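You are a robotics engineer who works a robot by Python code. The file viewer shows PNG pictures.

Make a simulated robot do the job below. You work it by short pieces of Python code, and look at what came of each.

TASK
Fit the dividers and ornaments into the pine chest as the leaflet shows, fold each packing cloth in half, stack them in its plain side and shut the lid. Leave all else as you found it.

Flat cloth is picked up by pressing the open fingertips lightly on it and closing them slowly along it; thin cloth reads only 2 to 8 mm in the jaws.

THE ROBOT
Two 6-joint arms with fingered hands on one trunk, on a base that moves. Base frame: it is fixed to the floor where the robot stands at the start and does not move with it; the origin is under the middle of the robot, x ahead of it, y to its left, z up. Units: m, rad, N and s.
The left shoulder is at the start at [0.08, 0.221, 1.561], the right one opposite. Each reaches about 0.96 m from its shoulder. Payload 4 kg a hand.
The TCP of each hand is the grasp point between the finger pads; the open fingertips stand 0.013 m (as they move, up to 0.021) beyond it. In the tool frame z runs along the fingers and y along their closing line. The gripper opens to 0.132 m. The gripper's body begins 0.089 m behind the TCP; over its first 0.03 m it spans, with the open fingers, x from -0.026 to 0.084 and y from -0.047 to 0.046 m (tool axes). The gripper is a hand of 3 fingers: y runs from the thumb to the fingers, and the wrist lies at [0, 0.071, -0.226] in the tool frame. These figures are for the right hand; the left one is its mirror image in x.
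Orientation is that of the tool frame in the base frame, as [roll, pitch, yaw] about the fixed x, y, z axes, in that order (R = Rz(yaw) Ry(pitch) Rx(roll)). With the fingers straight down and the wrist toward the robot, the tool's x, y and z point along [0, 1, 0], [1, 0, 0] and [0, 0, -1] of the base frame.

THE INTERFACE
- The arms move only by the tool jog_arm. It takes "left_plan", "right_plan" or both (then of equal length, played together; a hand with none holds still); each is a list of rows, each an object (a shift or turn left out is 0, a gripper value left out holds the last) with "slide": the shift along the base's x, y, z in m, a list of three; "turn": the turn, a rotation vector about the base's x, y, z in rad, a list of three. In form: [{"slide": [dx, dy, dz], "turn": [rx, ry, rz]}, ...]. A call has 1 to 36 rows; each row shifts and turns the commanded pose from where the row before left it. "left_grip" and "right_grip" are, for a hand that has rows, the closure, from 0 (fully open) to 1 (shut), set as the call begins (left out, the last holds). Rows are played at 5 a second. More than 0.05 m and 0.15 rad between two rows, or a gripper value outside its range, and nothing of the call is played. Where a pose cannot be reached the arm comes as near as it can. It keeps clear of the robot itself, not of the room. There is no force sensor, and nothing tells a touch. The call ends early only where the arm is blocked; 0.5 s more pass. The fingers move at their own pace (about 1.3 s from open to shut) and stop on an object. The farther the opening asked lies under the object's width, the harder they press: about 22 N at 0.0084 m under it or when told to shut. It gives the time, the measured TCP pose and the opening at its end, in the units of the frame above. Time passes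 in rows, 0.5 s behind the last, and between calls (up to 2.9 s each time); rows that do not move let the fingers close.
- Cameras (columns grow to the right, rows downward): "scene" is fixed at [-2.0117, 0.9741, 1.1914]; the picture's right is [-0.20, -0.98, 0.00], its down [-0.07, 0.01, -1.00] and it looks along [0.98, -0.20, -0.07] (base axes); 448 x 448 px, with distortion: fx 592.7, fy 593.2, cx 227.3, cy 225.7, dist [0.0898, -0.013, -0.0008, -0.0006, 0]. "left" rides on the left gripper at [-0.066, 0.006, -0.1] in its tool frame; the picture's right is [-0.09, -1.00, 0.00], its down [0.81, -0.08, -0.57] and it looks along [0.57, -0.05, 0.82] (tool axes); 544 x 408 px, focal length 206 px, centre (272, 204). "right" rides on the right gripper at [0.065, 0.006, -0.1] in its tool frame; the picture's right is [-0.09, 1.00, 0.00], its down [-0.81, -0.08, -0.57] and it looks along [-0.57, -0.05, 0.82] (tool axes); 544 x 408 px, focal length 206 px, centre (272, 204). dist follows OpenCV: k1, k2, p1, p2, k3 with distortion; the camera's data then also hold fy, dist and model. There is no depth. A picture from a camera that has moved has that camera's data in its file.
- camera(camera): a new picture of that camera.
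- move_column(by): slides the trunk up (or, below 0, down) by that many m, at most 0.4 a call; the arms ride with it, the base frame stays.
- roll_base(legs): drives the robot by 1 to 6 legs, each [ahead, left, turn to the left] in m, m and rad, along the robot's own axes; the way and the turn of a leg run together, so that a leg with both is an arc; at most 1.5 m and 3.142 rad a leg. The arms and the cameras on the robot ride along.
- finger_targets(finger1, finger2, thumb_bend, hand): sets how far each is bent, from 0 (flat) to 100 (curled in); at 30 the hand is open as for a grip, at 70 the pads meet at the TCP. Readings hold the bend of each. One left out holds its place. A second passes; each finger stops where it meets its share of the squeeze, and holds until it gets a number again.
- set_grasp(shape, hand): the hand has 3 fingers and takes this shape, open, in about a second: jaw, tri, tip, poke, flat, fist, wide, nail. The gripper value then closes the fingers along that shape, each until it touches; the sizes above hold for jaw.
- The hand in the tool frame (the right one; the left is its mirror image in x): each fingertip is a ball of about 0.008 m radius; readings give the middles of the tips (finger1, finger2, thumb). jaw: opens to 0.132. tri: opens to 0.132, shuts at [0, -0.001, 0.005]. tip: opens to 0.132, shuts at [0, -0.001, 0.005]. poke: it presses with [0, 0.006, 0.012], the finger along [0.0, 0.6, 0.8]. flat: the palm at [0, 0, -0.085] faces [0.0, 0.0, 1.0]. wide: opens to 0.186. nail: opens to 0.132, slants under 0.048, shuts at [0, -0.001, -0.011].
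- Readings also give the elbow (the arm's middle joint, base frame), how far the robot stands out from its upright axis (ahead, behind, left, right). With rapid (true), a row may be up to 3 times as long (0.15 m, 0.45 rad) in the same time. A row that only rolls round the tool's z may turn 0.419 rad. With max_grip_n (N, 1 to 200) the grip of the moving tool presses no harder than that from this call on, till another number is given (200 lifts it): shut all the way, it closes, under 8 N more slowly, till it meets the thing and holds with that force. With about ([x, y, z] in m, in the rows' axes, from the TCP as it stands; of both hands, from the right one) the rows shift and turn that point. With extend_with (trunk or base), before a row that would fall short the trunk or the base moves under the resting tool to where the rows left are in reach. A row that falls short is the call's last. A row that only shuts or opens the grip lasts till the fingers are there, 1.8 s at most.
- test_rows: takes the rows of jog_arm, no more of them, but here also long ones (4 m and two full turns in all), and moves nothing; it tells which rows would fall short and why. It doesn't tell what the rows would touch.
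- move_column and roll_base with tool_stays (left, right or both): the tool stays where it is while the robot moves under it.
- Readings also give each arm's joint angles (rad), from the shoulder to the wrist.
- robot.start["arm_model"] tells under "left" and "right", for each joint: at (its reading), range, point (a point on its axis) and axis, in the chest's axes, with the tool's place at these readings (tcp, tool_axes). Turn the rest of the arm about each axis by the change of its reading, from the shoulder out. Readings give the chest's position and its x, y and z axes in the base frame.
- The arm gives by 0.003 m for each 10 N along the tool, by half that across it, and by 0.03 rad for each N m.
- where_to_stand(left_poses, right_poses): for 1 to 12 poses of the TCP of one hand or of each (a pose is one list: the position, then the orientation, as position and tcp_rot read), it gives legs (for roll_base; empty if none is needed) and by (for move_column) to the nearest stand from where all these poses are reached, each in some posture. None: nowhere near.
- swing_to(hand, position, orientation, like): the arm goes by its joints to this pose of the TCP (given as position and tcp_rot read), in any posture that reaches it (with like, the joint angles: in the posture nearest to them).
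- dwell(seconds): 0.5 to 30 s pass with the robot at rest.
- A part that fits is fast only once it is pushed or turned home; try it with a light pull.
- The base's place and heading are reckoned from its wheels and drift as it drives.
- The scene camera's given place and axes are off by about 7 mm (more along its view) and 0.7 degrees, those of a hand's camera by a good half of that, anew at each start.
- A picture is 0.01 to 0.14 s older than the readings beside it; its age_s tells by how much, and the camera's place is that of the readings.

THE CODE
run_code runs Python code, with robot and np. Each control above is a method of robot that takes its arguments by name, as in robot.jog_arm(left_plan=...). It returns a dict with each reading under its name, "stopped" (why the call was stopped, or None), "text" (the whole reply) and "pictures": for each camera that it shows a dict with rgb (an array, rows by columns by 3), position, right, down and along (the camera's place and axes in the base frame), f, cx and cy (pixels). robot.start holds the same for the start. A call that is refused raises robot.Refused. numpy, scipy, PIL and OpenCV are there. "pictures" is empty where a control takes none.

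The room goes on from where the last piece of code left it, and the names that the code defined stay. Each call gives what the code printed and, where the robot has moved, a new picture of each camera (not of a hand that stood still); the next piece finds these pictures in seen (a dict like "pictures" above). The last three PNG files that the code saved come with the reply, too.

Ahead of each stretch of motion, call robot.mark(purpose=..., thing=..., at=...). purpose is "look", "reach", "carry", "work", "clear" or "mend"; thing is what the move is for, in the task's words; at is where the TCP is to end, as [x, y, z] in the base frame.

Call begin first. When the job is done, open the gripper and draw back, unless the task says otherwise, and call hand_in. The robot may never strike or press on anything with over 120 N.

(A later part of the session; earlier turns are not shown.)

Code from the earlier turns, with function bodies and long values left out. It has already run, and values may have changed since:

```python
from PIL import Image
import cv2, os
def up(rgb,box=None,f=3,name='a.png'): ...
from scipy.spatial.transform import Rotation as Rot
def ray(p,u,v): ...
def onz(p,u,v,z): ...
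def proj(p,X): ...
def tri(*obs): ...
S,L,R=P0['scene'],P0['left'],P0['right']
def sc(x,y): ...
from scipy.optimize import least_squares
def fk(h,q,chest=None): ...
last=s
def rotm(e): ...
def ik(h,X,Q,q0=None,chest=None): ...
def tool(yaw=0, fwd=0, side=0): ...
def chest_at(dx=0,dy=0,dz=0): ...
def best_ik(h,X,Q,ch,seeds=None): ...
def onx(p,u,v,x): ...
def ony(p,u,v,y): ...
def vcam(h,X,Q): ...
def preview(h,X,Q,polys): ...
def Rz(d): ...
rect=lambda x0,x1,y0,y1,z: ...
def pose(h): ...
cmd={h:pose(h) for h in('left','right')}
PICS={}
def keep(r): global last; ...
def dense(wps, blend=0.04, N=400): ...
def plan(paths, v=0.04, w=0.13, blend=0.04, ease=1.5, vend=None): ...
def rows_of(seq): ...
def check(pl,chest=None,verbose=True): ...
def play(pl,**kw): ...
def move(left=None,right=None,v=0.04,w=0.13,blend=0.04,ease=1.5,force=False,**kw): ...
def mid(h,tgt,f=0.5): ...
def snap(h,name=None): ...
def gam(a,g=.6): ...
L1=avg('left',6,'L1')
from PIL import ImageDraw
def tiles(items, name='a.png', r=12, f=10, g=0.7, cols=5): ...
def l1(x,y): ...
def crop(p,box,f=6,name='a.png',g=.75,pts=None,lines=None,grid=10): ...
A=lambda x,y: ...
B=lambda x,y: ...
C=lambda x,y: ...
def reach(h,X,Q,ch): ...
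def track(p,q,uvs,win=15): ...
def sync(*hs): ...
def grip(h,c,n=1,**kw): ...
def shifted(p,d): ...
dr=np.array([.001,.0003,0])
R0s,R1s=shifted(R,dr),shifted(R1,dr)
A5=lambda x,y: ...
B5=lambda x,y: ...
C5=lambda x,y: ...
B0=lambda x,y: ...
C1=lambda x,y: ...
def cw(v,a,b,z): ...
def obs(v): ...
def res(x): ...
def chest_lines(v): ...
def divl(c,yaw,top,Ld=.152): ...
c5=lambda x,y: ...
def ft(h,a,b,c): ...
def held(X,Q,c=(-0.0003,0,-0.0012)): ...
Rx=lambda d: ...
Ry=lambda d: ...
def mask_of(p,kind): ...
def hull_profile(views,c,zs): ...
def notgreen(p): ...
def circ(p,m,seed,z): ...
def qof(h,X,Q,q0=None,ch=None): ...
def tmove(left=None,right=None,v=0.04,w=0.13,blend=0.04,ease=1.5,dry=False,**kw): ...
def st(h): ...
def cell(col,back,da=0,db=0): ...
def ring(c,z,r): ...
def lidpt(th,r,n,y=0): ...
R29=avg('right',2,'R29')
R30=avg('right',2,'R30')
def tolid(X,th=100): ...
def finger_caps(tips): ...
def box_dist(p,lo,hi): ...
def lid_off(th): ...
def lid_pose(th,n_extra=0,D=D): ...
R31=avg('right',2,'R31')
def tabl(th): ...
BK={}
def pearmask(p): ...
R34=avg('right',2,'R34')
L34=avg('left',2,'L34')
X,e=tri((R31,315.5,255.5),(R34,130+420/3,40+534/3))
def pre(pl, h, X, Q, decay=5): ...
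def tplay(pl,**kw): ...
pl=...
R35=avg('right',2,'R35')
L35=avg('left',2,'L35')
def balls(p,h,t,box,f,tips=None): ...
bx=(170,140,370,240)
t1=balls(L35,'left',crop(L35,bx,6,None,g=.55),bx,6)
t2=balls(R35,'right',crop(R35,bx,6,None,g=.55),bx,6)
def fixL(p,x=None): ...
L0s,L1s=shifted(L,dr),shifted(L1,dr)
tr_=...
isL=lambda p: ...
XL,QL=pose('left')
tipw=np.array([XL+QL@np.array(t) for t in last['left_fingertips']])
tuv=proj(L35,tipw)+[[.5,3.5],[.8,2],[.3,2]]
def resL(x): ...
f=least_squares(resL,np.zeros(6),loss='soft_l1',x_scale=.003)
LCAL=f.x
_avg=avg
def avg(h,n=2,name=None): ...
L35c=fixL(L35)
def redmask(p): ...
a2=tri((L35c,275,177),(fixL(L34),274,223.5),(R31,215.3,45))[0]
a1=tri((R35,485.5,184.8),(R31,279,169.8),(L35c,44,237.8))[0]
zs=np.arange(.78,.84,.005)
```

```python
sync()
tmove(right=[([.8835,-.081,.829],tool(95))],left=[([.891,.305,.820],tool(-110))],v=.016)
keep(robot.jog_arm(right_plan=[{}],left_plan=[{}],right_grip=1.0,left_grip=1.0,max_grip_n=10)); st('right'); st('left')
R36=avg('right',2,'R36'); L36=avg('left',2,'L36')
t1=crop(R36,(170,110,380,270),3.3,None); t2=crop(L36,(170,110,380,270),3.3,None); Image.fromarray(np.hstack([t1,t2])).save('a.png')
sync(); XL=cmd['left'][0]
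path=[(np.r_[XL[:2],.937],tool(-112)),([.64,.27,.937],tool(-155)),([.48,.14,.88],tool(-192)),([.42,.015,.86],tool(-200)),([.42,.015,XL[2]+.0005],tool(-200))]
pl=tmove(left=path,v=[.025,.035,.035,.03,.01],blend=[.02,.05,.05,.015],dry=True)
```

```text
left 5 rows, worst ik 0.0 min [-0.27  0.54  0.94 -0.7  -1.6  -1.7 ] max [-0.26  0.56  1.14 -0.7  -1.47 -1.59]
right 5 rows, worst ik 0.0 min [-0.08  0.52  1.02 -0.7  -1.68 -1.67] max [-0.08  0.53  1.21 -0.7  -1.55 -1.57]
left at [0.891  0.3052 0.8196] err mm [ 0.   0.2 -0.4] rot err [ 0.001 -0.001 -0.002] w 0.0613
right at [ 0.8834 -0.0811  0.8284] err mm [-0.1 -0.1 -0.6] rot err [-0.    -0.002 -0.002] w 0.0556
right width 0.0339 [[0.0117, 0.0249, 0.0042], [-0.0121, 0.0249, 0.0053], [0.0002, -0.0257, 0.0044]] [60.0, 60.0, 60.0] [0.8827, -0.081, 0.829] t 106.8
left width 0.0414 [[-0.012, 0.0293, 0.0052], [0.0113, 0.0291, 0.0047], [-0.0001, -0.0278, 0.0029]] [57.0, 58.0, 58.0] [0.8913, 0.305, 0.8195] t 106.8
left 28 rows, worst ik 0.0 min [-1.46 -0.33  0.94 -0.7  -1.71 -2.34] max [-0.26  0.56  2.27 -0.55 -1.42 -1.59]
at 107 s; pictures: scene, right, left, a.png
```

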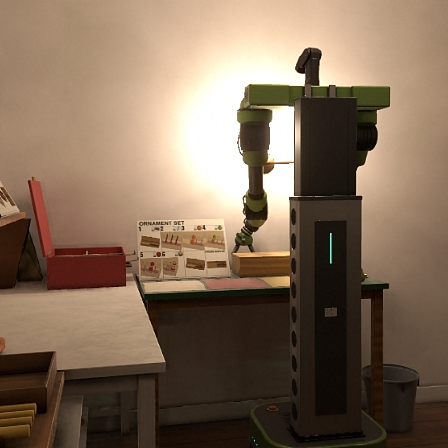

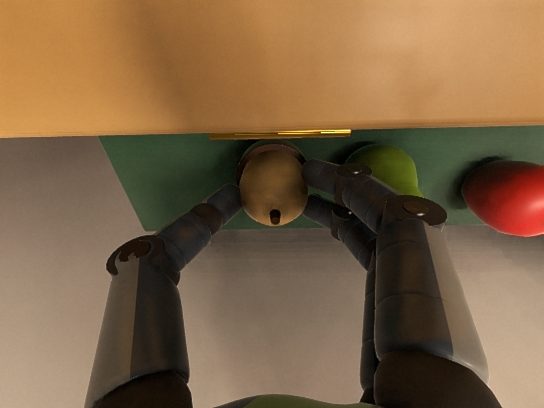

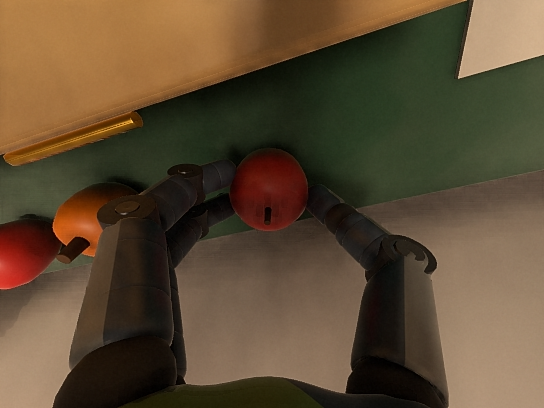

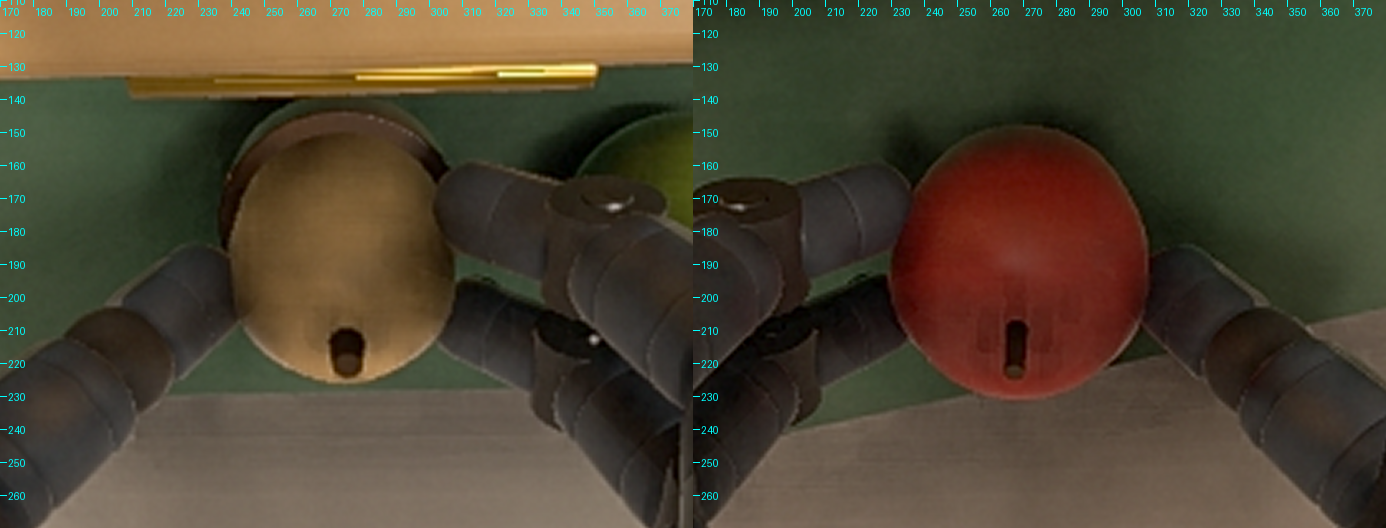

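```python
def armpts(h,q):
    X,Q,p=fk(h,q); ch=[p[1],p[2],p[3],p[4],p[5],p[6],X+Q@[0,0,-.11],X]
    return np.concatenate([np.linspace(a,b,6) for a,b in zip(ch[:-1],ch[1:])]+[[X+Q@[.07*(1 if h=='right' else -1),0,-.1]]])
def armgap(pl):
    q={h:np.array(last[h+'_joint angles']) for h in('left','right')}; n=len(next(iter(pl.values()))); out=[]
    for i in range(n):
        for h in pl: q[h],_=ik(h,*pl[h][i],q[h])
        a,b=armpts('left',q['left']),armpts('right',q['right']); out.append(np.linalg.norm(a[:,None]-b[None],axis=2).min())
    return round(min(out),3)
print('gap',armgap(pl)); assert armgap(pl)>.125
robot.mark(purpose='carry',thing='apple',at=[.42,.015,.82])
play(pl); st('left')
L37=avg('left',2,'L37')
robot.mark(purpose='clear',thing='apple',at=[.42,.015,.88])
grip('left',1-.056/.1318,n=2)
L38=avg('left',2,'L38')
t1=crop(L37,(170,110,380,270),3.3,None); t2=crop(L38,(170,110,380,270),3.3,None); Image.fromarray(np.hstack([t1,t2])).save('a.png')
```

```text
gap 0.16
left at [0.4197 0.0149 0.8214] err mm [-0.3 -0.1  1.4] rot err [-0.001 -0.001  0.004] w 0.0413
left width 0.0413 [[-0.012, 0.0293, 0.0052], [0.0113, 0.0291, 0.0047], [-0.0001, -0.0278, 0.0029]] [58.0, 58.0, 58.0] [0.4197, 0.0149, 0.8214] t 112.7
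left width 0.0552 [[-0.0121, 0.0351, 0.0054], [0.0122, 0.0348, 0.0048], [0.001, -0.0364, 0.0037]] [53.0, 53.0, 53.0] [0.4196, 0.0147, 0.8209]
at 114 s; pictures: scene, left, a.png
```

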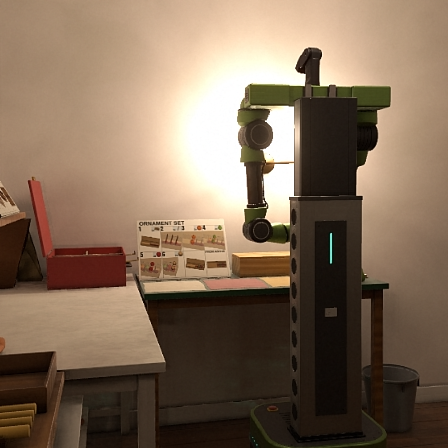

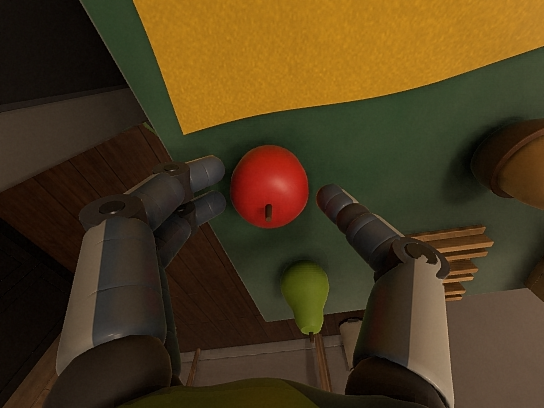

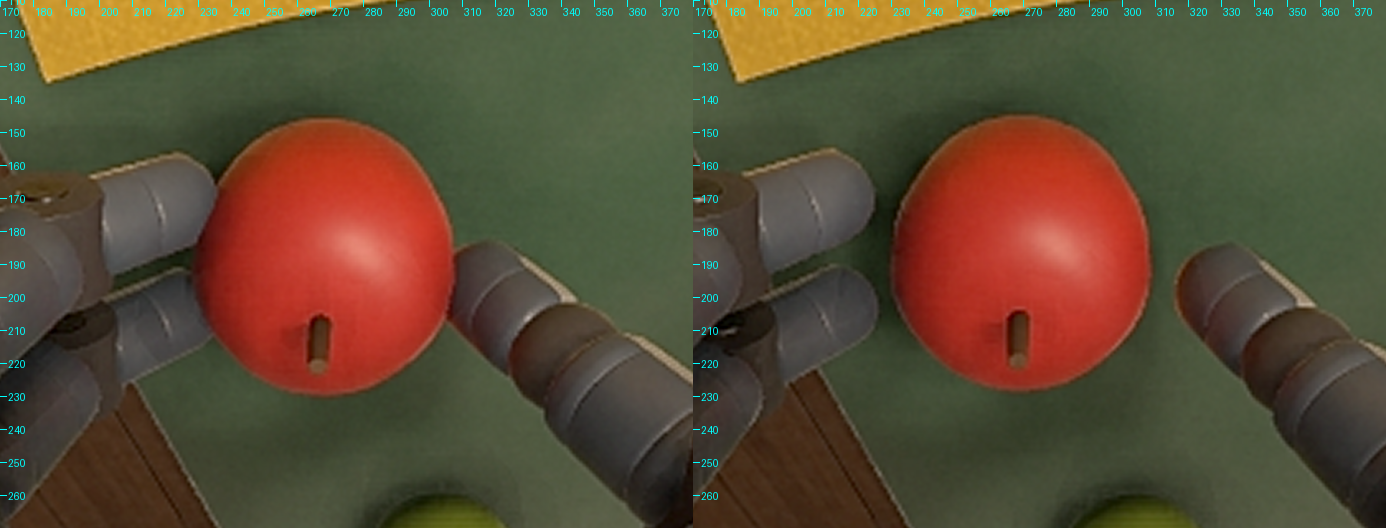

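```python
sync(); XL=cmd['left'][0]; XR=cmd['right'][0]
robot.mark(purpose='carry',thing='acorn',at=[.621,-.135,.829])
pl=tmove(left=[(XL+[0,.003,.055],tool(-200)),([.50,.18,.89],tool(-185)),([.60,.33,.925],tool(-160)),([.62,.36,.93],tool(-150)),([.62,.36,.93],tool(-150))],
   right=[(XR+[0,0,.045],tool(95)),(XR+[0,0,.118],tool(98)),([.72,-.118,.945],tool(104)),([.621,-.135,.942],tool(106)),([.621,-.135,.85],tool(100))],v=[.02,.035,.035,.035,.025],blend=[.015,.025,.03,.015],dry=True)
print(armgap(pl)); assert armgap(pl)>.125
play(pl)
sync('right'); move(right=[([.621,-.135,XR[2]+.0003],tool(100))],v=.01,ease=1)
robot.mark(purpose='clear',thing='acorn',at=[.621,-.135,.9])
grip('right',1-.05/.1318,n=2)
R39=avg('right',2,'R39'); crop(R39,(140,90,410,280),4,'a.png')
print('pear',tri((R31,301.5,220),(R34,329,221)), onz(R31,301.5,220,.848))
```

```text
left 21 rows, worst ik 0.0 min [-1.46 -0.41  1.82 -0.62 -1.55 -2.5 ] max [-0.25 -0.07  2.37 -0.44 -1.42 -2.03]
right 21 rows, worst ik 0.0 min [-0.08 -0.22  1.01 -0.72 -1.83 -2.14] max [ 0.04  0.53  2.24 -0.67 -1.55 -1.56]
0.156
left at [0.6207 0.3608 0.9303] err mm [0.7 0.8 0.3] rot err [-0.005  0.001  0.   ] w 0.0552
right at [ 0.6208 -0.1345  0.8507] err mm [-0.2  0.5  0.7] rot err [ 0.002 -0.002  0.007] w 0.0334
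right 4 rows, worst ik 0.0 min [ 0.04 -0.23  1.98 -0.68 -1.62 -1.9 ] max [ 0.04 -0.22  2.04 -0.68 -1.58 -1.85]
right at [ 0.6211 -0.1351  0.8294] err mm [ 0.1 -0.1  0.1] rot err [ 0.004 -0.001 -0.002] w 0.0334
right width 0.0493 [[0.0113, 0.0321, 0.0056], [-0.0125, 0.0335, 0.0061], [0.0002, -0.0335, 0.0038]] [55.0, 55.0, 55.0] [0.6211, -0.135, 0.829]
pear (array([ 0.8869, -0.009 ,  0.8491]), [[0.3, -0.1], [0.0, -0.4]]) [ 0.8871 -0.0093  0.848 ]
at 121 s; pictures: scene, right, left, a.png
```

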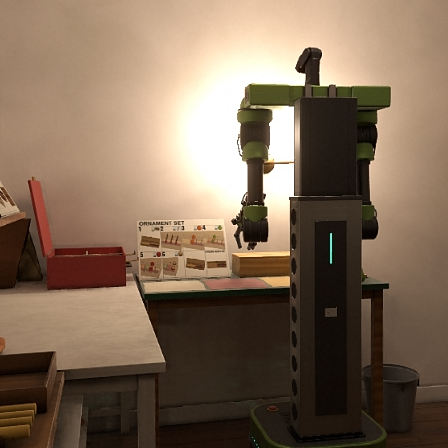

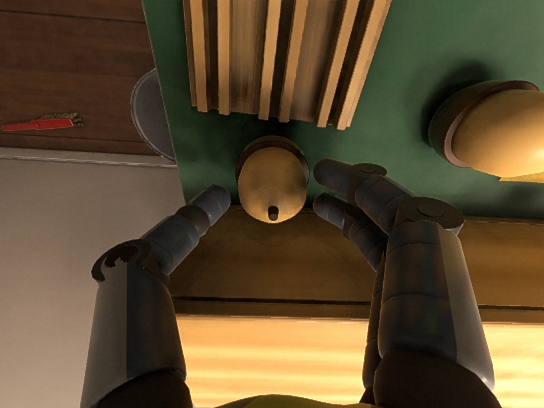

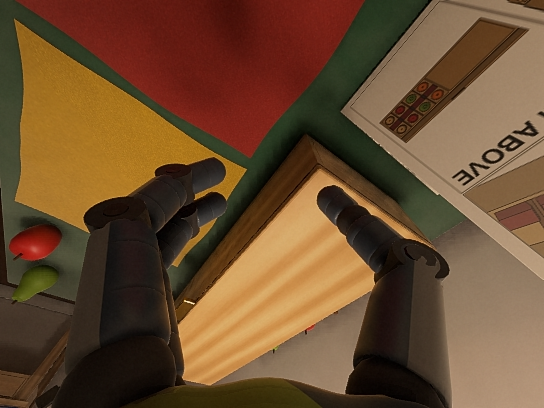

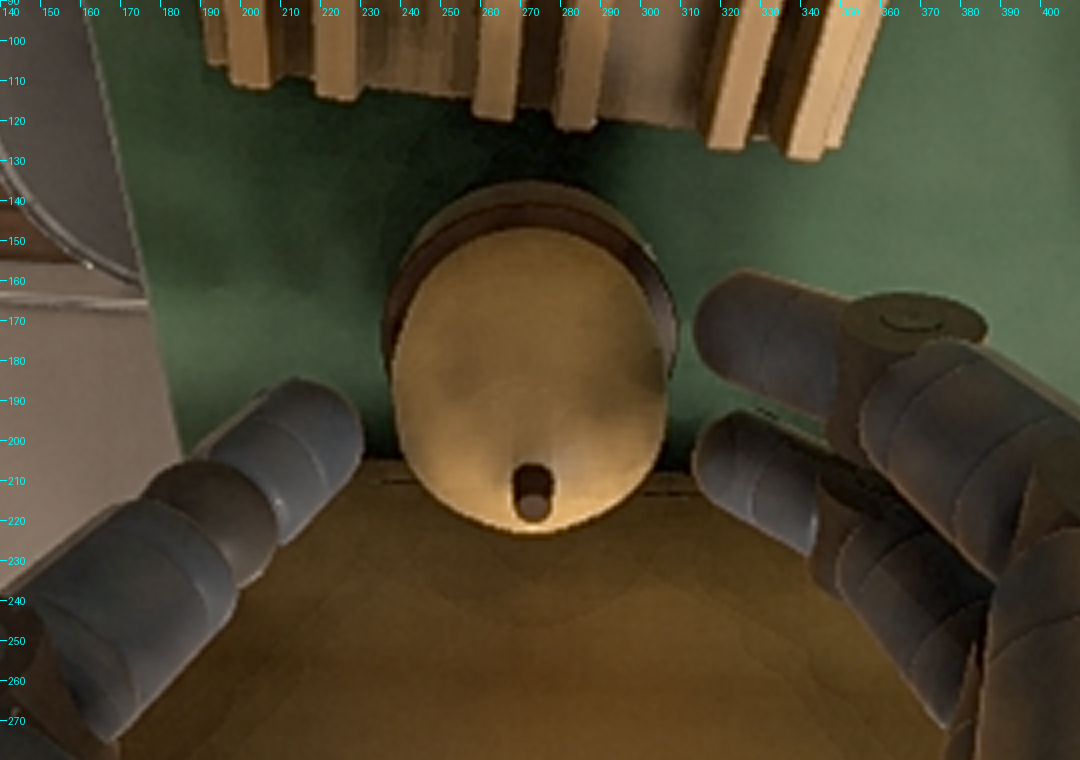

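```python
sync('right'); XR=cmd['right'][0]
robot.mark(purpose='reach',thing='pear behind the chest',at=[.888,-.009,.833])
tmove(right=[(XR+[0,0,.085],tool(102)),([.888,-.009,.915],tool(100)),([.888,-.009,.87],tool(100))],v=[.03,.04,.02],blend=.025)
R40=avg('right',2,'R40'); crop(R40,(170,100,380,250),5,'a.png',pts=[[.887,-.009,.848]])
```

```text
right 14 rows, worst ik 0.0 min [-0.2  -0.23  1.09 -0.73 -1.83 -2.02] max [ 0.04  0.56  2.15 -0.68 -1.58 -1.6 ]
right at [ 0.8879 -0.0086  0.8695] err mm [-0.1  0.4 -0.5] rot err [-0.002  0.004 -0.003] w 0.0493
at 125 s; pictures: scene, right, a.png
```

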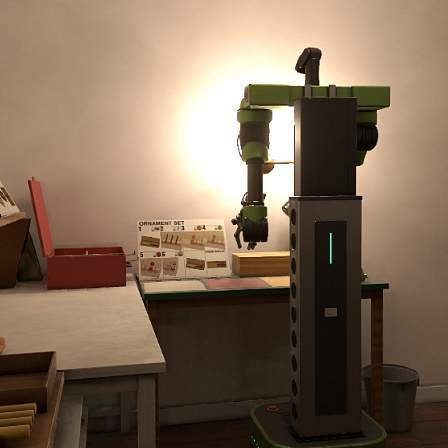

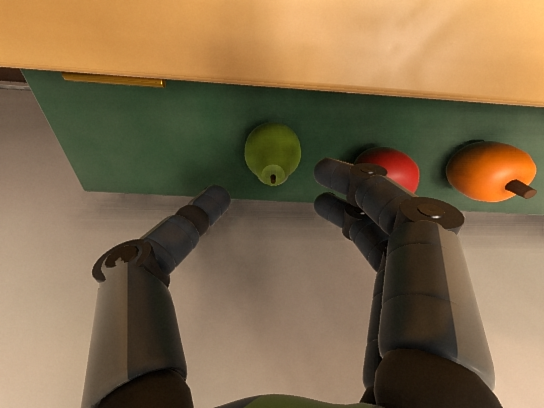

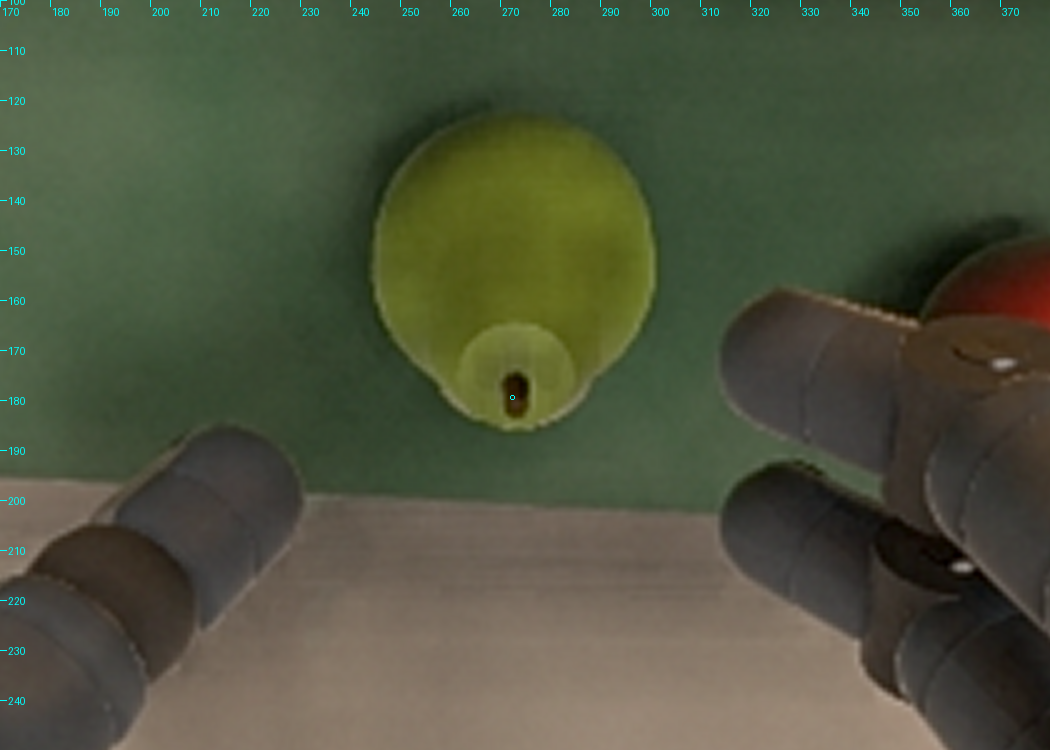

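```python
sync('right')
move(right=[([.888,-.0088,.832],tool(100))],v=.015)
grip('right',1.0)
R41=avg('right',2,'R41')
sync('right'); XR=cmd['right'][0]; ZP=XR[2]
robot.mark(purpose='carry',thing='pear',at=[.468,-.168,.832])
move(right=[(XR+[0,0,.025],tool(100))],v=.012); st('right')
R42=avg('right',2,'R42')
t1=crop(R41,(190,110,360,260),4,None); t2=crop(R42,(190,110,360,260),4,None); Image.fromarray(np.hstack([t1,t2])).save('a.png')
pl=tmove(right=[(XR+[0,0,.115],tool(102)),([.65,-.075,.945],tool(112)),([.52,-.12,.895],tool(105)),([.468,-.168,.875],tool(95)),([.468,-.168,ZP+.0003],tool(95))],v=[.03,.035,.035,.025,.012],blend=[.025,.03,.03,.015],dry=True)
```

```text
right 5 rows, worst ik 0.0 min [-0.2   0.56  0.97 -0.7  -1.65 -1.6 ] max [-0.2   0.57  1.09 -0.7  -1.56 -1.53]
right at [ 0.8877 -0.0093  0.8316] err mm [-0.3 -0.5 -0.4] rot err [-0.006 -0.001  0.002] w 0.0493
right width 0.0196 [[0.0116, 0.0189, 0.0045], [-0.0118, 0.0171, 0.0051], [-0.0001, -0.0163, 0.0043]] [64.0, 64.0, 64.0] [0.8879, -0.0093, 0.8322]
right 4 rows, worst ik 0.0 min [-0.2   0.55  0.98 -0.7  -1.62 -1.58] max [-0.2   0.56  1.06 -0.7  -1.56 -1.53]
right at [ 0.8875 -0.0101  0.8565] err mm [-0.4 -0.8 -0.7] rot err [ 0.005  0.006 -0.005] w 0.0175
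right width 0.0175 [[0.0117, 0.0184, 0.0052], [-0.0118, 0.0171, 0.0051], [-0.0001, -0.0163, 0.0043]] [64.0, 65.0, 65.0] [0.8875, -0.0101, 0.8565] t 130.1
right 22 rows, worst ik 0.0 min [-0.2  -0.63  1.06 -0.73 -1.87 -2.09] max [ 0.29  0.56  2.38 -0.65 -1.38 -1.58]
right hand would fall short: row 18, 19, 20, 21, 22 (row 18: the arm would meet the robot's body; short by 0.02 m and 0.052 rad; no clear posture reaches the last pose from here; it does with the base -0.071 m ahead and 0.071 to the left; it does with the tool turned by [-0.262, -0.017, 0.0] rad about the base axes; with extend_with the robot looks for a place from which the rows are in reach)
right fingertips at the last pose, as now bent (base frame): [[0.455, -0.151, 0.827], [0.479, -0.15, 0.827], [0.47, -0.185, 0.828]]
Traceback (most recent call last):
  File "code74", line 11, in <module>
    pl=tmove(right=[(XR+[0,0,.115],tool(102)),([.65,-.075,.945],tool(112)),([.52,-.12,.895],tool(105)),([.468,-.168,.875],tool(95)),([.468,-.168,ZP+.0003],tool(95))],v=[.03,.035,.035,.025,.012],blend=[.025,.03,.03,.015],dry=True)
  File "code48", line 7, in tmove
    print(t['text']); raise Exception('rows fall short')
                      ^^^^^^^^^^^^^^^^^^^^^^^^^^^^^^^^^^
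Exception: rows fall short
at 130 s; pictures: scene, right, a.png
```

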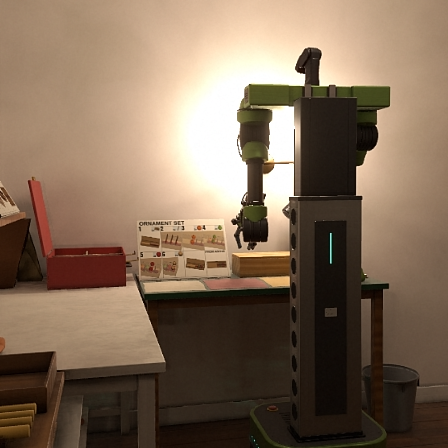

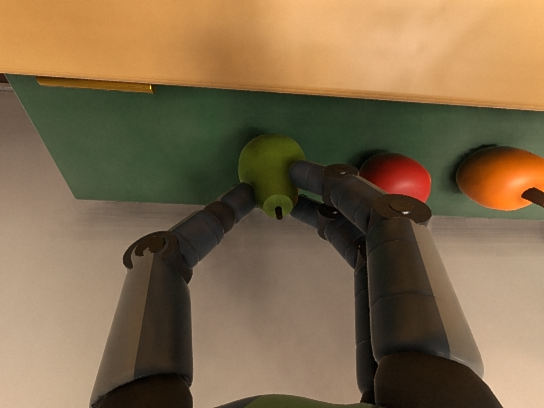

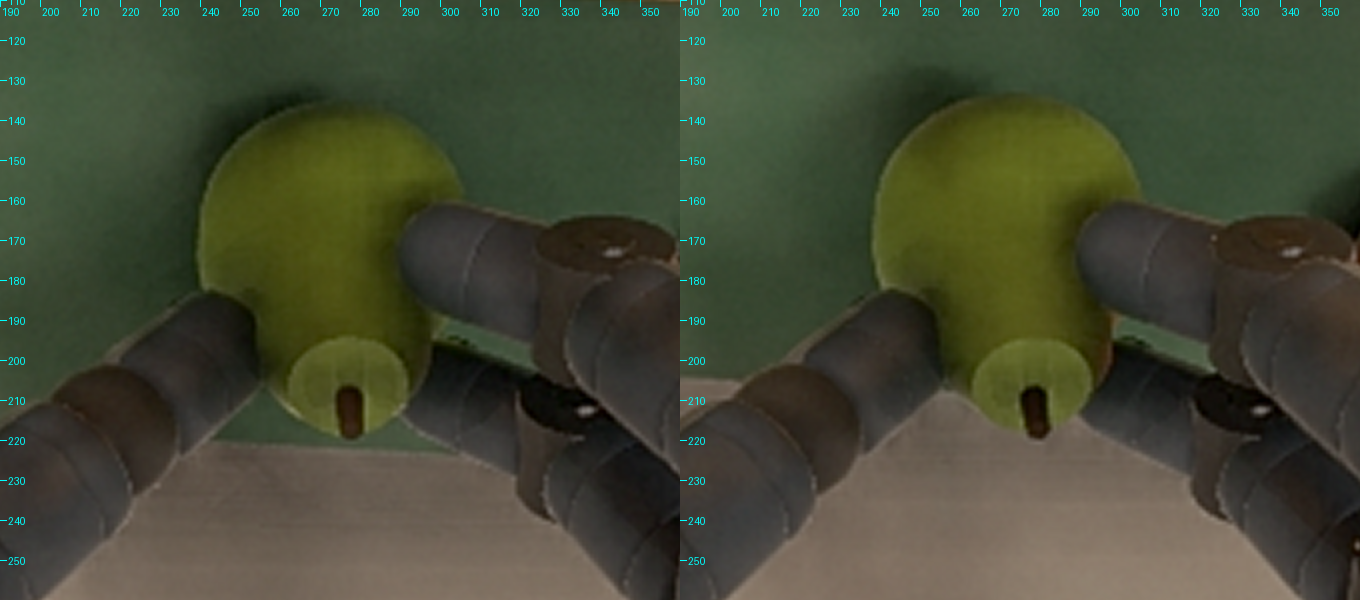

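```python
def trial(paths,**k):
    pl=plan(paths,**k); ok=check(pl); t=robot.test_rows(**{h+'_plan':rows_of(sq)[:36] for h,sq in pl.items()})
    bad=[l for l in t['text'].split('\n') if 'fall short' in l]; print(bad or 'in reach'); return None if bad else pl
for spot,yw in(([.472,-.165],78),([.472,-.165],65),([.474,-.16],60)):
    pl=trial(dict(right=[(XR+[0,0,.115],tool(102)),([.65,-.075,.945],tool(112)),([.53,-.11,.89],tool(95)),([*spot,.865],tool(yw)),([*spot,ZP+.0003],tool(yw))]),v=[.03,.035,.035,.025,.012],blend=[.025,.03,.03,.015])
    if pl: break
print(spot,yw)
```

```text
right 21 rows, worst ik 0.0 min [-0.2  -0.56  1.06 -0.73 -1.87 -2.09] max [ 0.24  0.56  2.32 -0.7  -1.62 -1.58]
["right hand would fall short: row 18, 19, 20 (row 18: the arm would meet the robot's body; short by 0.008 m and 0.017 rad; the last pose is in reach with the trunk moved by 0.15 m; with extend_with the robot looks for a place from which the rows are in reach)"]
right 22 rows, worst ik 0.0 min [-0.2  -0.51  1.06 -0.73 -1.87 -2.09] max [ 0.25  0.56  2.32 -0.7  -1.62 -1.5 ]
["right hand would fall short: row 19, 20, 21 (row 19: the arm would meet the robot's body; short by 0.004 m and 0.017 rad; the last pose is in reach with the trunk moved by 0.15 m; with extend_with the robot looks for a place from which the rows are in reach)"]
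right 23 rows, worst ik 0.0 min [-0.2  -0.49  1.06 -0.73 -1.92 -2.08] max [ 0.23  0.56  2.32 -0.7  -1.62 -1.42]
in reach
[0.474, -0.16] 60
at 130 s; pictures: scene
```

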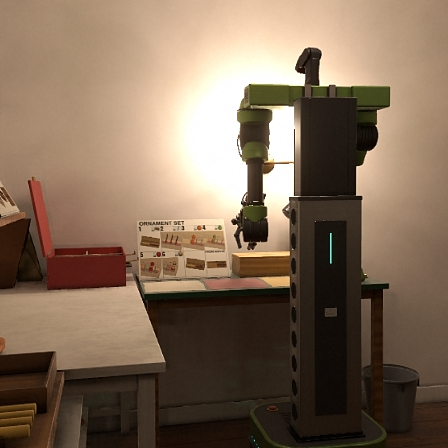

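```python
play(pl)
robot.mark(purpose='clear',thing='pear',at=[.474,-.16,.9])
grip('right',1-.04/.1318,n=2)
R43=avg('right',2,'R43'); t1=crop(R43,(170,110,380,270),3.3,None)
sync('right'); XR=cmd['right'][0]
robot.mark(purpose='reach',thing='apple behind the chest',at=[.897,.087,.82])
pl=trial(dict(right=[(XR+[.002,.002,.034],tool(61)),([.53,-.11,.89],tool(95)),([.63,-.05,.92],tool(108)),([.897,.087,.915],tool(108)),([.897,.087,.86],tool(106))]),v=[.02,.03,.04,.04,.02],blend=[.01,.03,.03,.025])
if pl:
    print(armgap(pl)); assert armgap(pl)>.125
    play(pl,right_grip=1-.062/.1318)
    R44=avg('right',2,'R44'); t2=crop(R44,(170,110,380,270),3.3,None,pts=[[.897,.087,.839]]); Image.fromarray(np.hstack([t1,t2])).save('a.png')
```

```text
right at [ 0.4725 -0.1606  0.8364] err mm [-1.5 -0.6  3.9] rot err [ 0.001 -0.001 -0.005] w 0.018
right width 0.0393 [[0.0122, 0.0277, 0.0052], [-0.0123, 0.028, 0.0054], [0.0005, -0.0287, 0.0042]] [58.0, 58.0, 58.0] [0.4735, -0.1608, 0.832]
right 21 rows, worst ik 0.0 min [-0.35 -0.49  0.87 -0.74 -1.92 -1.93] max [ 0.23  0.67  2.31 -0.69 -1.6  -1.43]
in reach
0.278
right at [0.8981 0.0876 0.8591] err mm [ 1.1  0.6 -0.9] rot err [0.001 0.002 0.   ] w 0.0612
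at 141 s; pictures: scene, right, a.png
```

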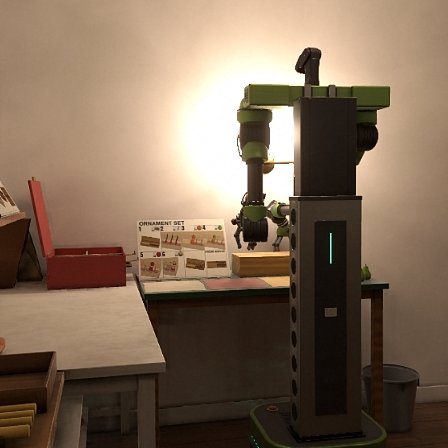

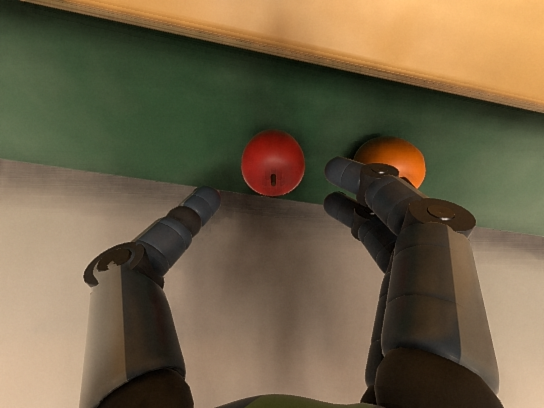

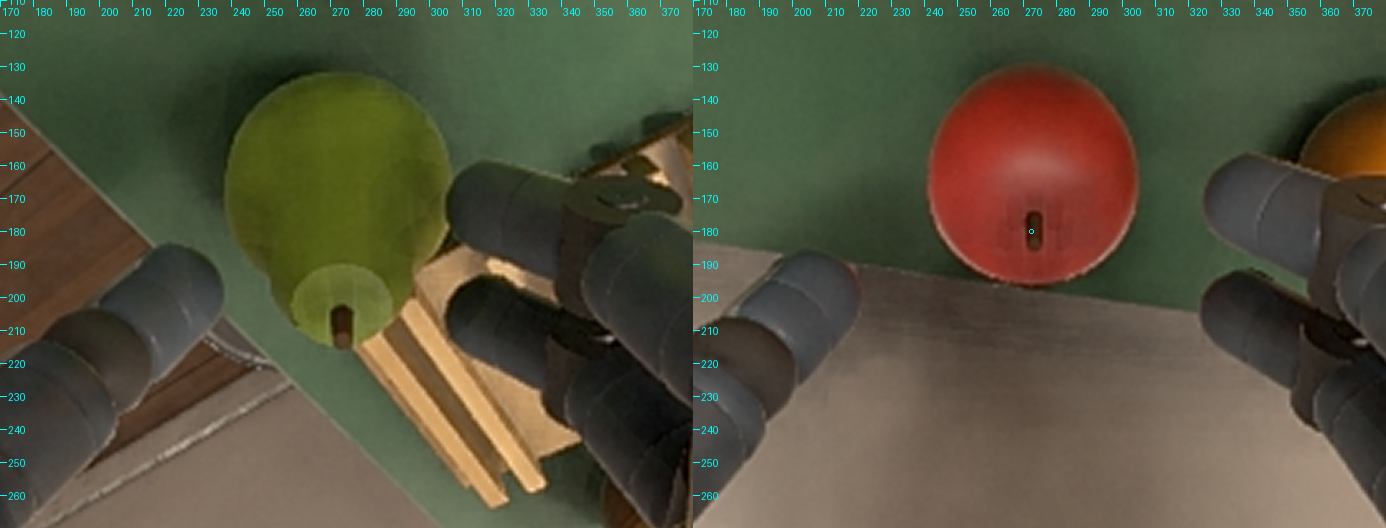

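```python
sync('right')
move(right=[([.8988,.088,.820],tool(106))],v=.015)
grip('right',1.0); assert .035<last['right_grip_width']<.05
sync(); XR=cmd['right'][0]; XL,QL=cmd['left']
pk=np.array([.8857,.179]); Qp=tool(-103); tp=np.r_[pk+.022*Qp[:2,1],.820]
print(qof('left',tp,Qp,[-.4,.7,0,.7,-.7,-1.5,-1.3]))
robot.mark(purpose='carry',thing='apple',at=[.495,-.03,.821])
pl=trial(dict(right=[(XR+[0,0,.115],tool(110)),([.64,.02,.935],tool(128)),([.53,-.02,.905],tool(122)),([.495,-.03,.87],tool(108)),([.495,-.03,XR[2]+.0015],tool(105))],
      left=[(XL,QL),([.70,.33,.925],tool(-140)),([.82,.23,.92],tool(-120)),(np.r_[tp[:2],.91],tool(-106)),(np.r_[tp[:2],.875],Qp)]),v=[.03,.035,.035,.025,.012],blend=[.025,.03,.03,.015])
if pl:
    print(armgap(pl)); assert armgap(pl)>.125
    play(pl,left_grip=1-.093/.1318)
    robot.mark(purpose='clear',thing='apple',at=[.495,-.03,.88])
    grip('right',1-.056/.1318,n=2)
    R45=avg('right',2,'R45'); L45=avg('left',2,'L45')
    t1=crop(R45,(170,110,380,270),3.3,None); t2=crop(L45,(190,90,400,250),3.3,None,pts=[[.8857,.179,.84]]); Image.fromarray(np.hstack([t1,t2])).save('a.png')
```

```text
right 5 rows, worst ik 0.0 min [-0.35  0.67  0.68 -0.7  -1.6  -1.5 ] max [-0.35  0.71  0.88 -0.69 -1.48 -1.4 ]
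right at [0.899  0.0884 0.8206] err mm [0.2 0.4 0.6] rot err [0.002 0.    0.   ] w 0.0612
right width 0.0406 [[0.0122, 0.029, 0.0049], [-0.012, 0.0279, 0.0044], [-0.0003, -0.0276, 0.0045]] [57.0, 58.0, 58.0] [0.8989, 0.0881, 0.8203]
(array([-0.5 ,  0.95,  0.21, -0.68, -1.42, -1.11]), np.float64(0.0008))
right 25 rows, worst ik 0.0 min [-0.52 -0.54  0.69 -0.72 -1.85 -2.07] max [-0.35  0.71  2.36 -0.69 -1.48 -1.4 ]
left 25 rows, worst ik 0.0 min [-0.5  -0.28  0.74 -0.72 -1.78 -2.47] max [-0.24  0.77  2.33 -0.46 -1.52 -1.32]
in reach
0.203
right at [ 0.4945 -0.0305  0.8229] err mm [-0.5 -0.5  1.1] rot err [ 0.002  0.    -0.002] w 0.0406
left at [0.8813 0.1558 0.8753] err mm [ 0.5 -1.8  0.3] rot err [ 0.006  0.002 -0.002] w 0.0931
right width 0.0555 [[0.0124, 0.0366, 0.0058], [-0.0111, 0.0362, 0.0048], [-0.0001, -0.0364, 0.0037]] [53.0, 53.0, 53.0] [0.4946, -0.0303, 0.8232]
at 152 s; pictures: scene, right, left, a.png
```

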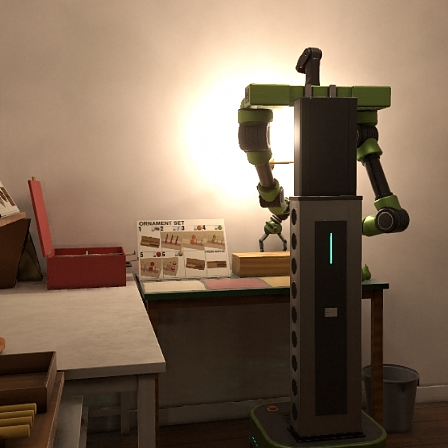

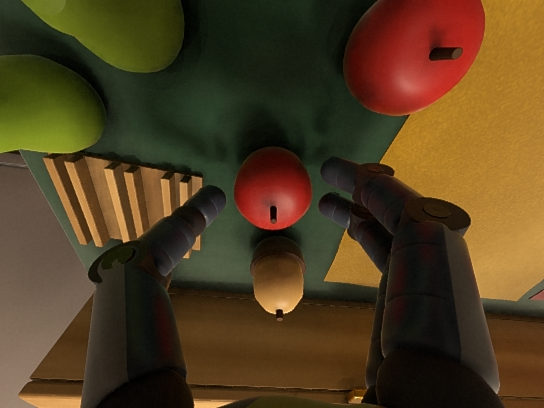

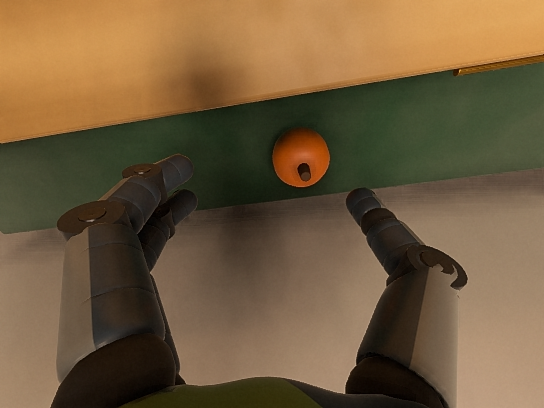

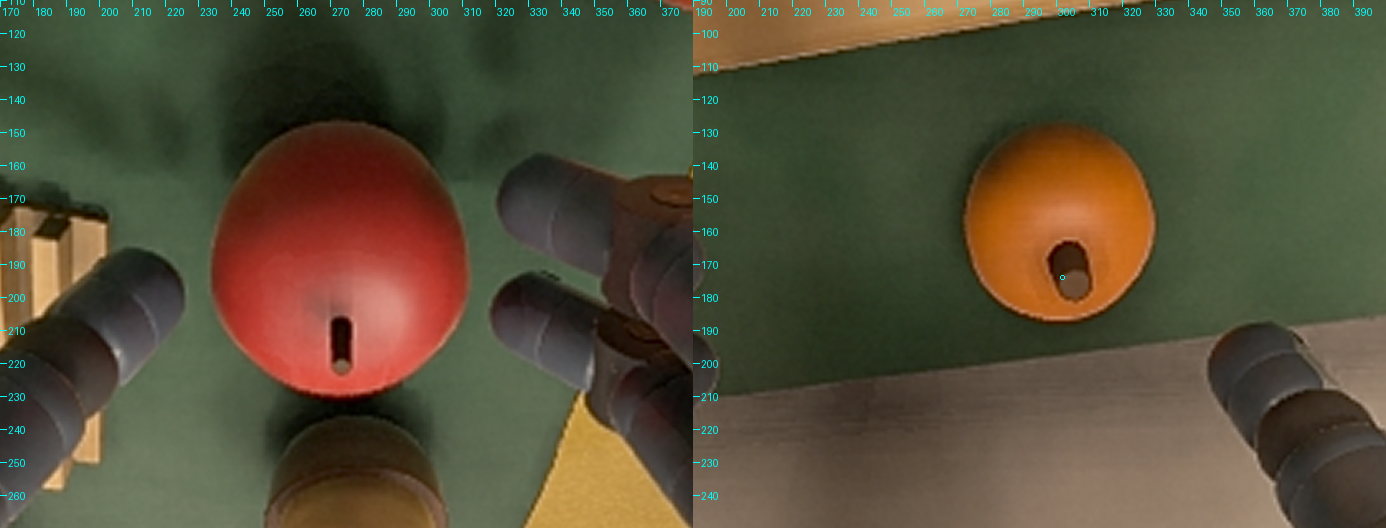

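```python
pk=onz(L45,305.7,176.2,.839)[:2]; print(pk,tri((R31,249.8,121.3),(R40,529,193),(L45,305.7,176.2)))
Qp=Rz(-107)@Rx(-4)@tool(0) ; print(Qp[:,2])
tp=np.r_[pk+.022*Qp[:2,1],.819]
sync('left'); robot.mark(purpose='reach',thing='pumpkin behind the chest',at=tp.tolist())
pl=trial(dict(left=[(tp+[0,0,.03],Qp),(tp,Qp)]),v=.014,blend=0)
```

```text
[0.8884 0.1817] (array([0.888 , 0.181 , 0.8377]), [[0.5, -1.1], [-1.0, -0.7], [-1.1, -1.1]])
[-0.0667  0.0204 -0.9976]
left 6 rows, worst ik 0.0084 min [-0.5   0.78  0.21 -0.68 -1.69 -1.32] max [-0.49  0.97  0.72 -0.67 -1.41 -1.21]
['left hand would fall short: row 5 (row 5: the arm is stretched; short by 0.005 m and 0.0 rad; the last pose is in reach with the trunk moved by -0.15 m; with extend_with the robot looks for a place from which the rows are in reach)']
at 152 s; pictures: scene
```

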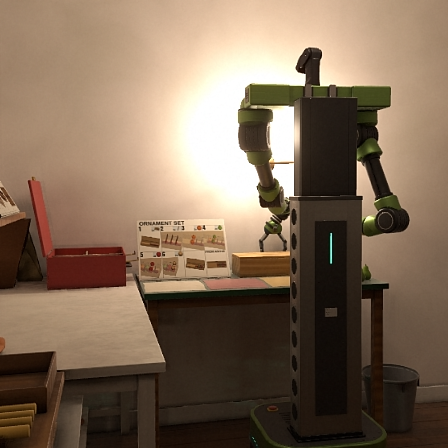

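```python
QP0=Rx(4)@tool(0); Qp=Rz(-107)@QP0; print(Qp[:,2])
pk=np.array([.8878,.1814])
tp=np.r_[pk+.022*Qp[:2,1]-.005*Qp[:2,2],.819]
pl=trial(dict(left=[(tp+[0,0,.03],Qp),(tp,Qp)]),v=.014,blend=0)
if pl:
    play(pl); st('left'); tb=last['left_bend'][2]
    ft('left',74,74,tb+1); keep(robot.dwell(seconds=1.3)); st('left')
    L46=avg('left',2,'L46'); crop(L46,(170,110,430,270),5,'a.png')
```

```text
[ 0.0667 -0.0204 -0.9976]
left 6 rows, worst ik 0.0 min [-0.5   0.69  0.65 -0.7  -1.69 -1.32] max [-0.5   0.78  0.8  -0.68 -1.5  -1.24]
in reach
left at [0.8808 0.1605 0.8189] err mm [-0.2  0.  -0.1] rot err [-0.004 -0.001  0.   ] w 0.0931
left width 0.0931 [[-0.0117, 0.0546, 0.0055], [0.0118, 0.0541, 0.0048], [-0.0001, -0.0556, 0.0034]] [42.0, 42.0, 42.0] [0.8808, 0.1605, 0.8189] t 153.4
left width 0.0655 [[-0.0119, 0.0262, 0.0058], [0.0116, 0.026, 0.006], [-0.0008, -0.055, 0.004]] [59.0, 59.0, 43.0] [0.8807, 0.1606, 0.8188]
left width 0.0439 [[-0.0121, 0.0044, 0.0014], [0.0123, 0.004, 0.0012], [-0.0008, -0.055, 0.004]] [73.0, 73.0, 43.0] [0.8807, 0.1605, 0.8189] t 156.1
at 156 s; pictures: scene, left, a.png
```

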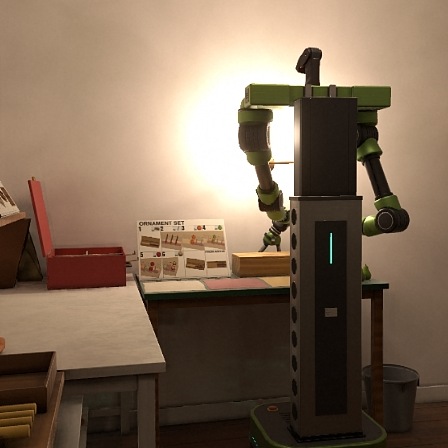

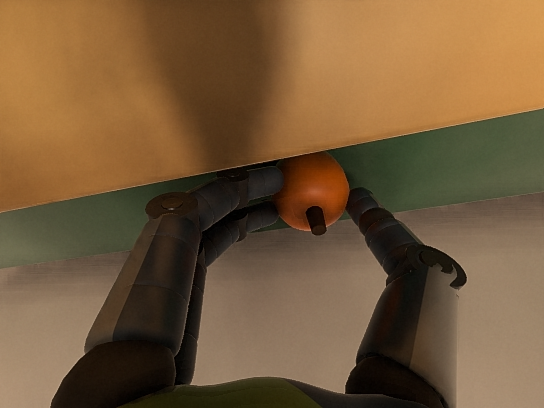

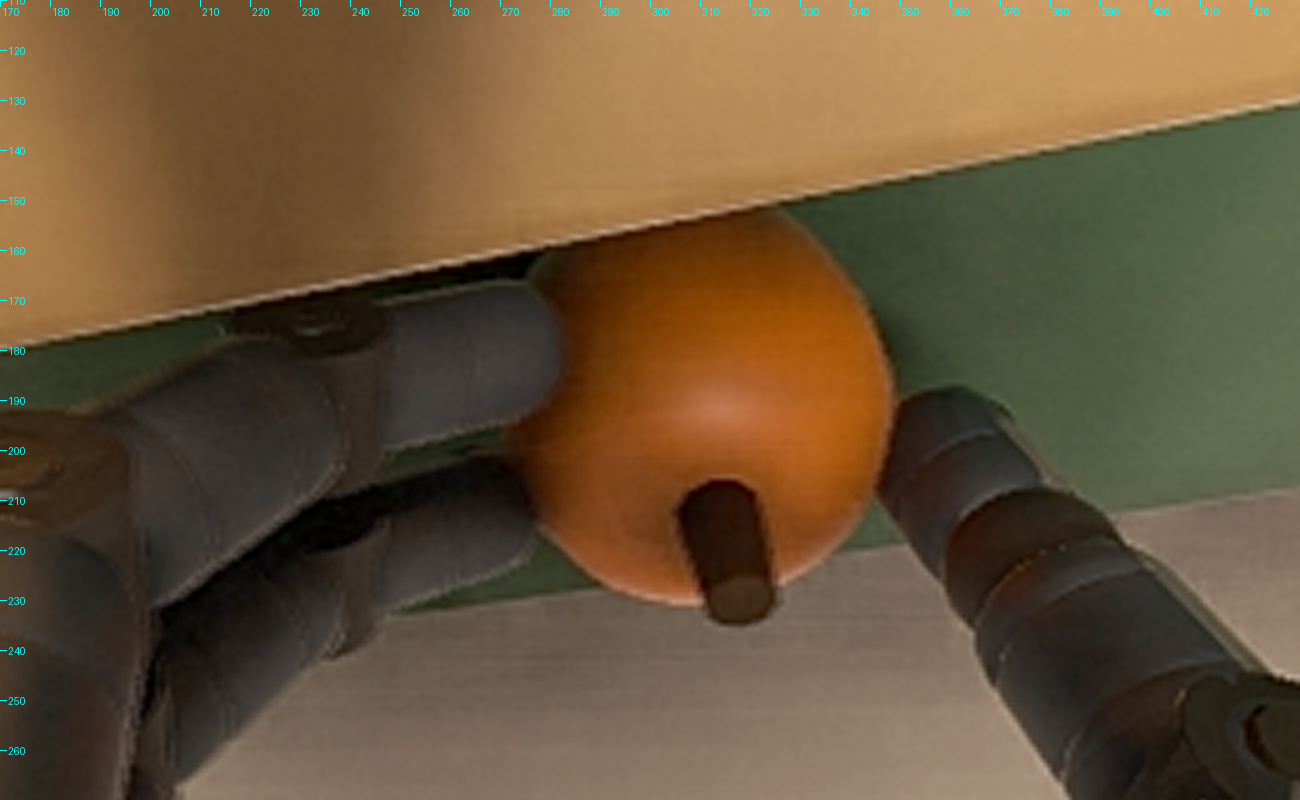

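```python
ft('left',None,None,48)
L47=avg('left',2,'L47'); crop(L47,(170,110,430,270),5,'a.png')
cb=cell(1,1); print(cb)
for dz in(0,-.04,-.07,-.10):
    ch=chest_at(.231,.167,dz); print('dz',dz)
    for yw in(-135,-142):
        Q=Rz(yw)@QP0; print('  L',yw,qof('left',np.r_[cb+.024*Q[:2,1],.838],Q,[-.7,.5,0,.8,-.7,-1.4,-1.5],ch))
    print('  lid',[qof('right',*lid_pose(t),[0,.1,0,1.6,.5,-1.7,.1],ch) for t in(100,80)])
```

```text
left width 0.0391 [[-0.0115, 0.0014, 0.0007], [0.0123, 0.0019, 0.0008], [-0.0002, -0.0516, 0.0038]] [73.0, 73.0, 45.0] [0.8806, 0.1605, 0.8189]
[0.7903 0.0522]
dz 0
  L -135 (array([-0.77,  0.73,  0.21, -0.84, -1.01, -1.07]), np.float64(0.025))
  L -142 (array([-0.77,  0.72,  0.21, -0.87, -0.94, -1.15]), np.float64(0.0178))
  lid [(array([ 0.02,  0.28,  1.4 ,  0.71, -1.79,  0.06]), np.float64(0.0)), (array([ 0.02,  0.11,  1.64,  0.72, -1.8 ,  0.1 ]), np.float64(0.0))]
dz -0.04
  L -135 (array([-0.78,  0.78,  0.21, -0.81, -1.08, -1.13]), np.float64(0.0024))
  L -142 (array([-0.77,  0.65,  0.47, -0.78, -1.09, -1.32]), np.float64(0.0))
  lid [(array([ 0.02,  0.29,  1.5 ,  0.73, -1.88,  0.14]), np.float64(0.0)), (array([ 0.02,  0.12,  1.74,  0.74, -1.89,  0.18]), np.float64(0.0))]
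dz -0.07
  L -135 (array([-0.78,  0.61,  0.63, -0.74, -1.27, -1.32]), np.float64(0.0))
  L -142 (array([-0.77,  0.55,  0.74, -0.73, -1.22, -1.45]), np.float64(0.0))
  lid [(array([ 0.02,  0.3 ,  1.57,  0.75, -1.92,  0.19]), np.float64(0.0041)), (array([ 0.01,  0.13,  1.8 ,  0.76, -1.92,  0.24]), np.float64(0.0072))]
dz -0.1
  L -135 (array([-0.78,  0.56,  0.83, -0.71, -1.37, -1.41]), np.float64(0.0))
  L -142 (array([-0.77,  0.51,  0.91, -0.71, -1.31, -1.53]), np.float64(0.0))
  lid [(array([ 0.01,  0.29,  1.64,  0.77, -1.92,  0.24]), np.float64(0.0183)), (array([ 0.  ,  0.12,  1.87,  0.77, -1.92,  0.29]), np.float64(0.0208))]
at 157 s; pictures: scene, a.png
```

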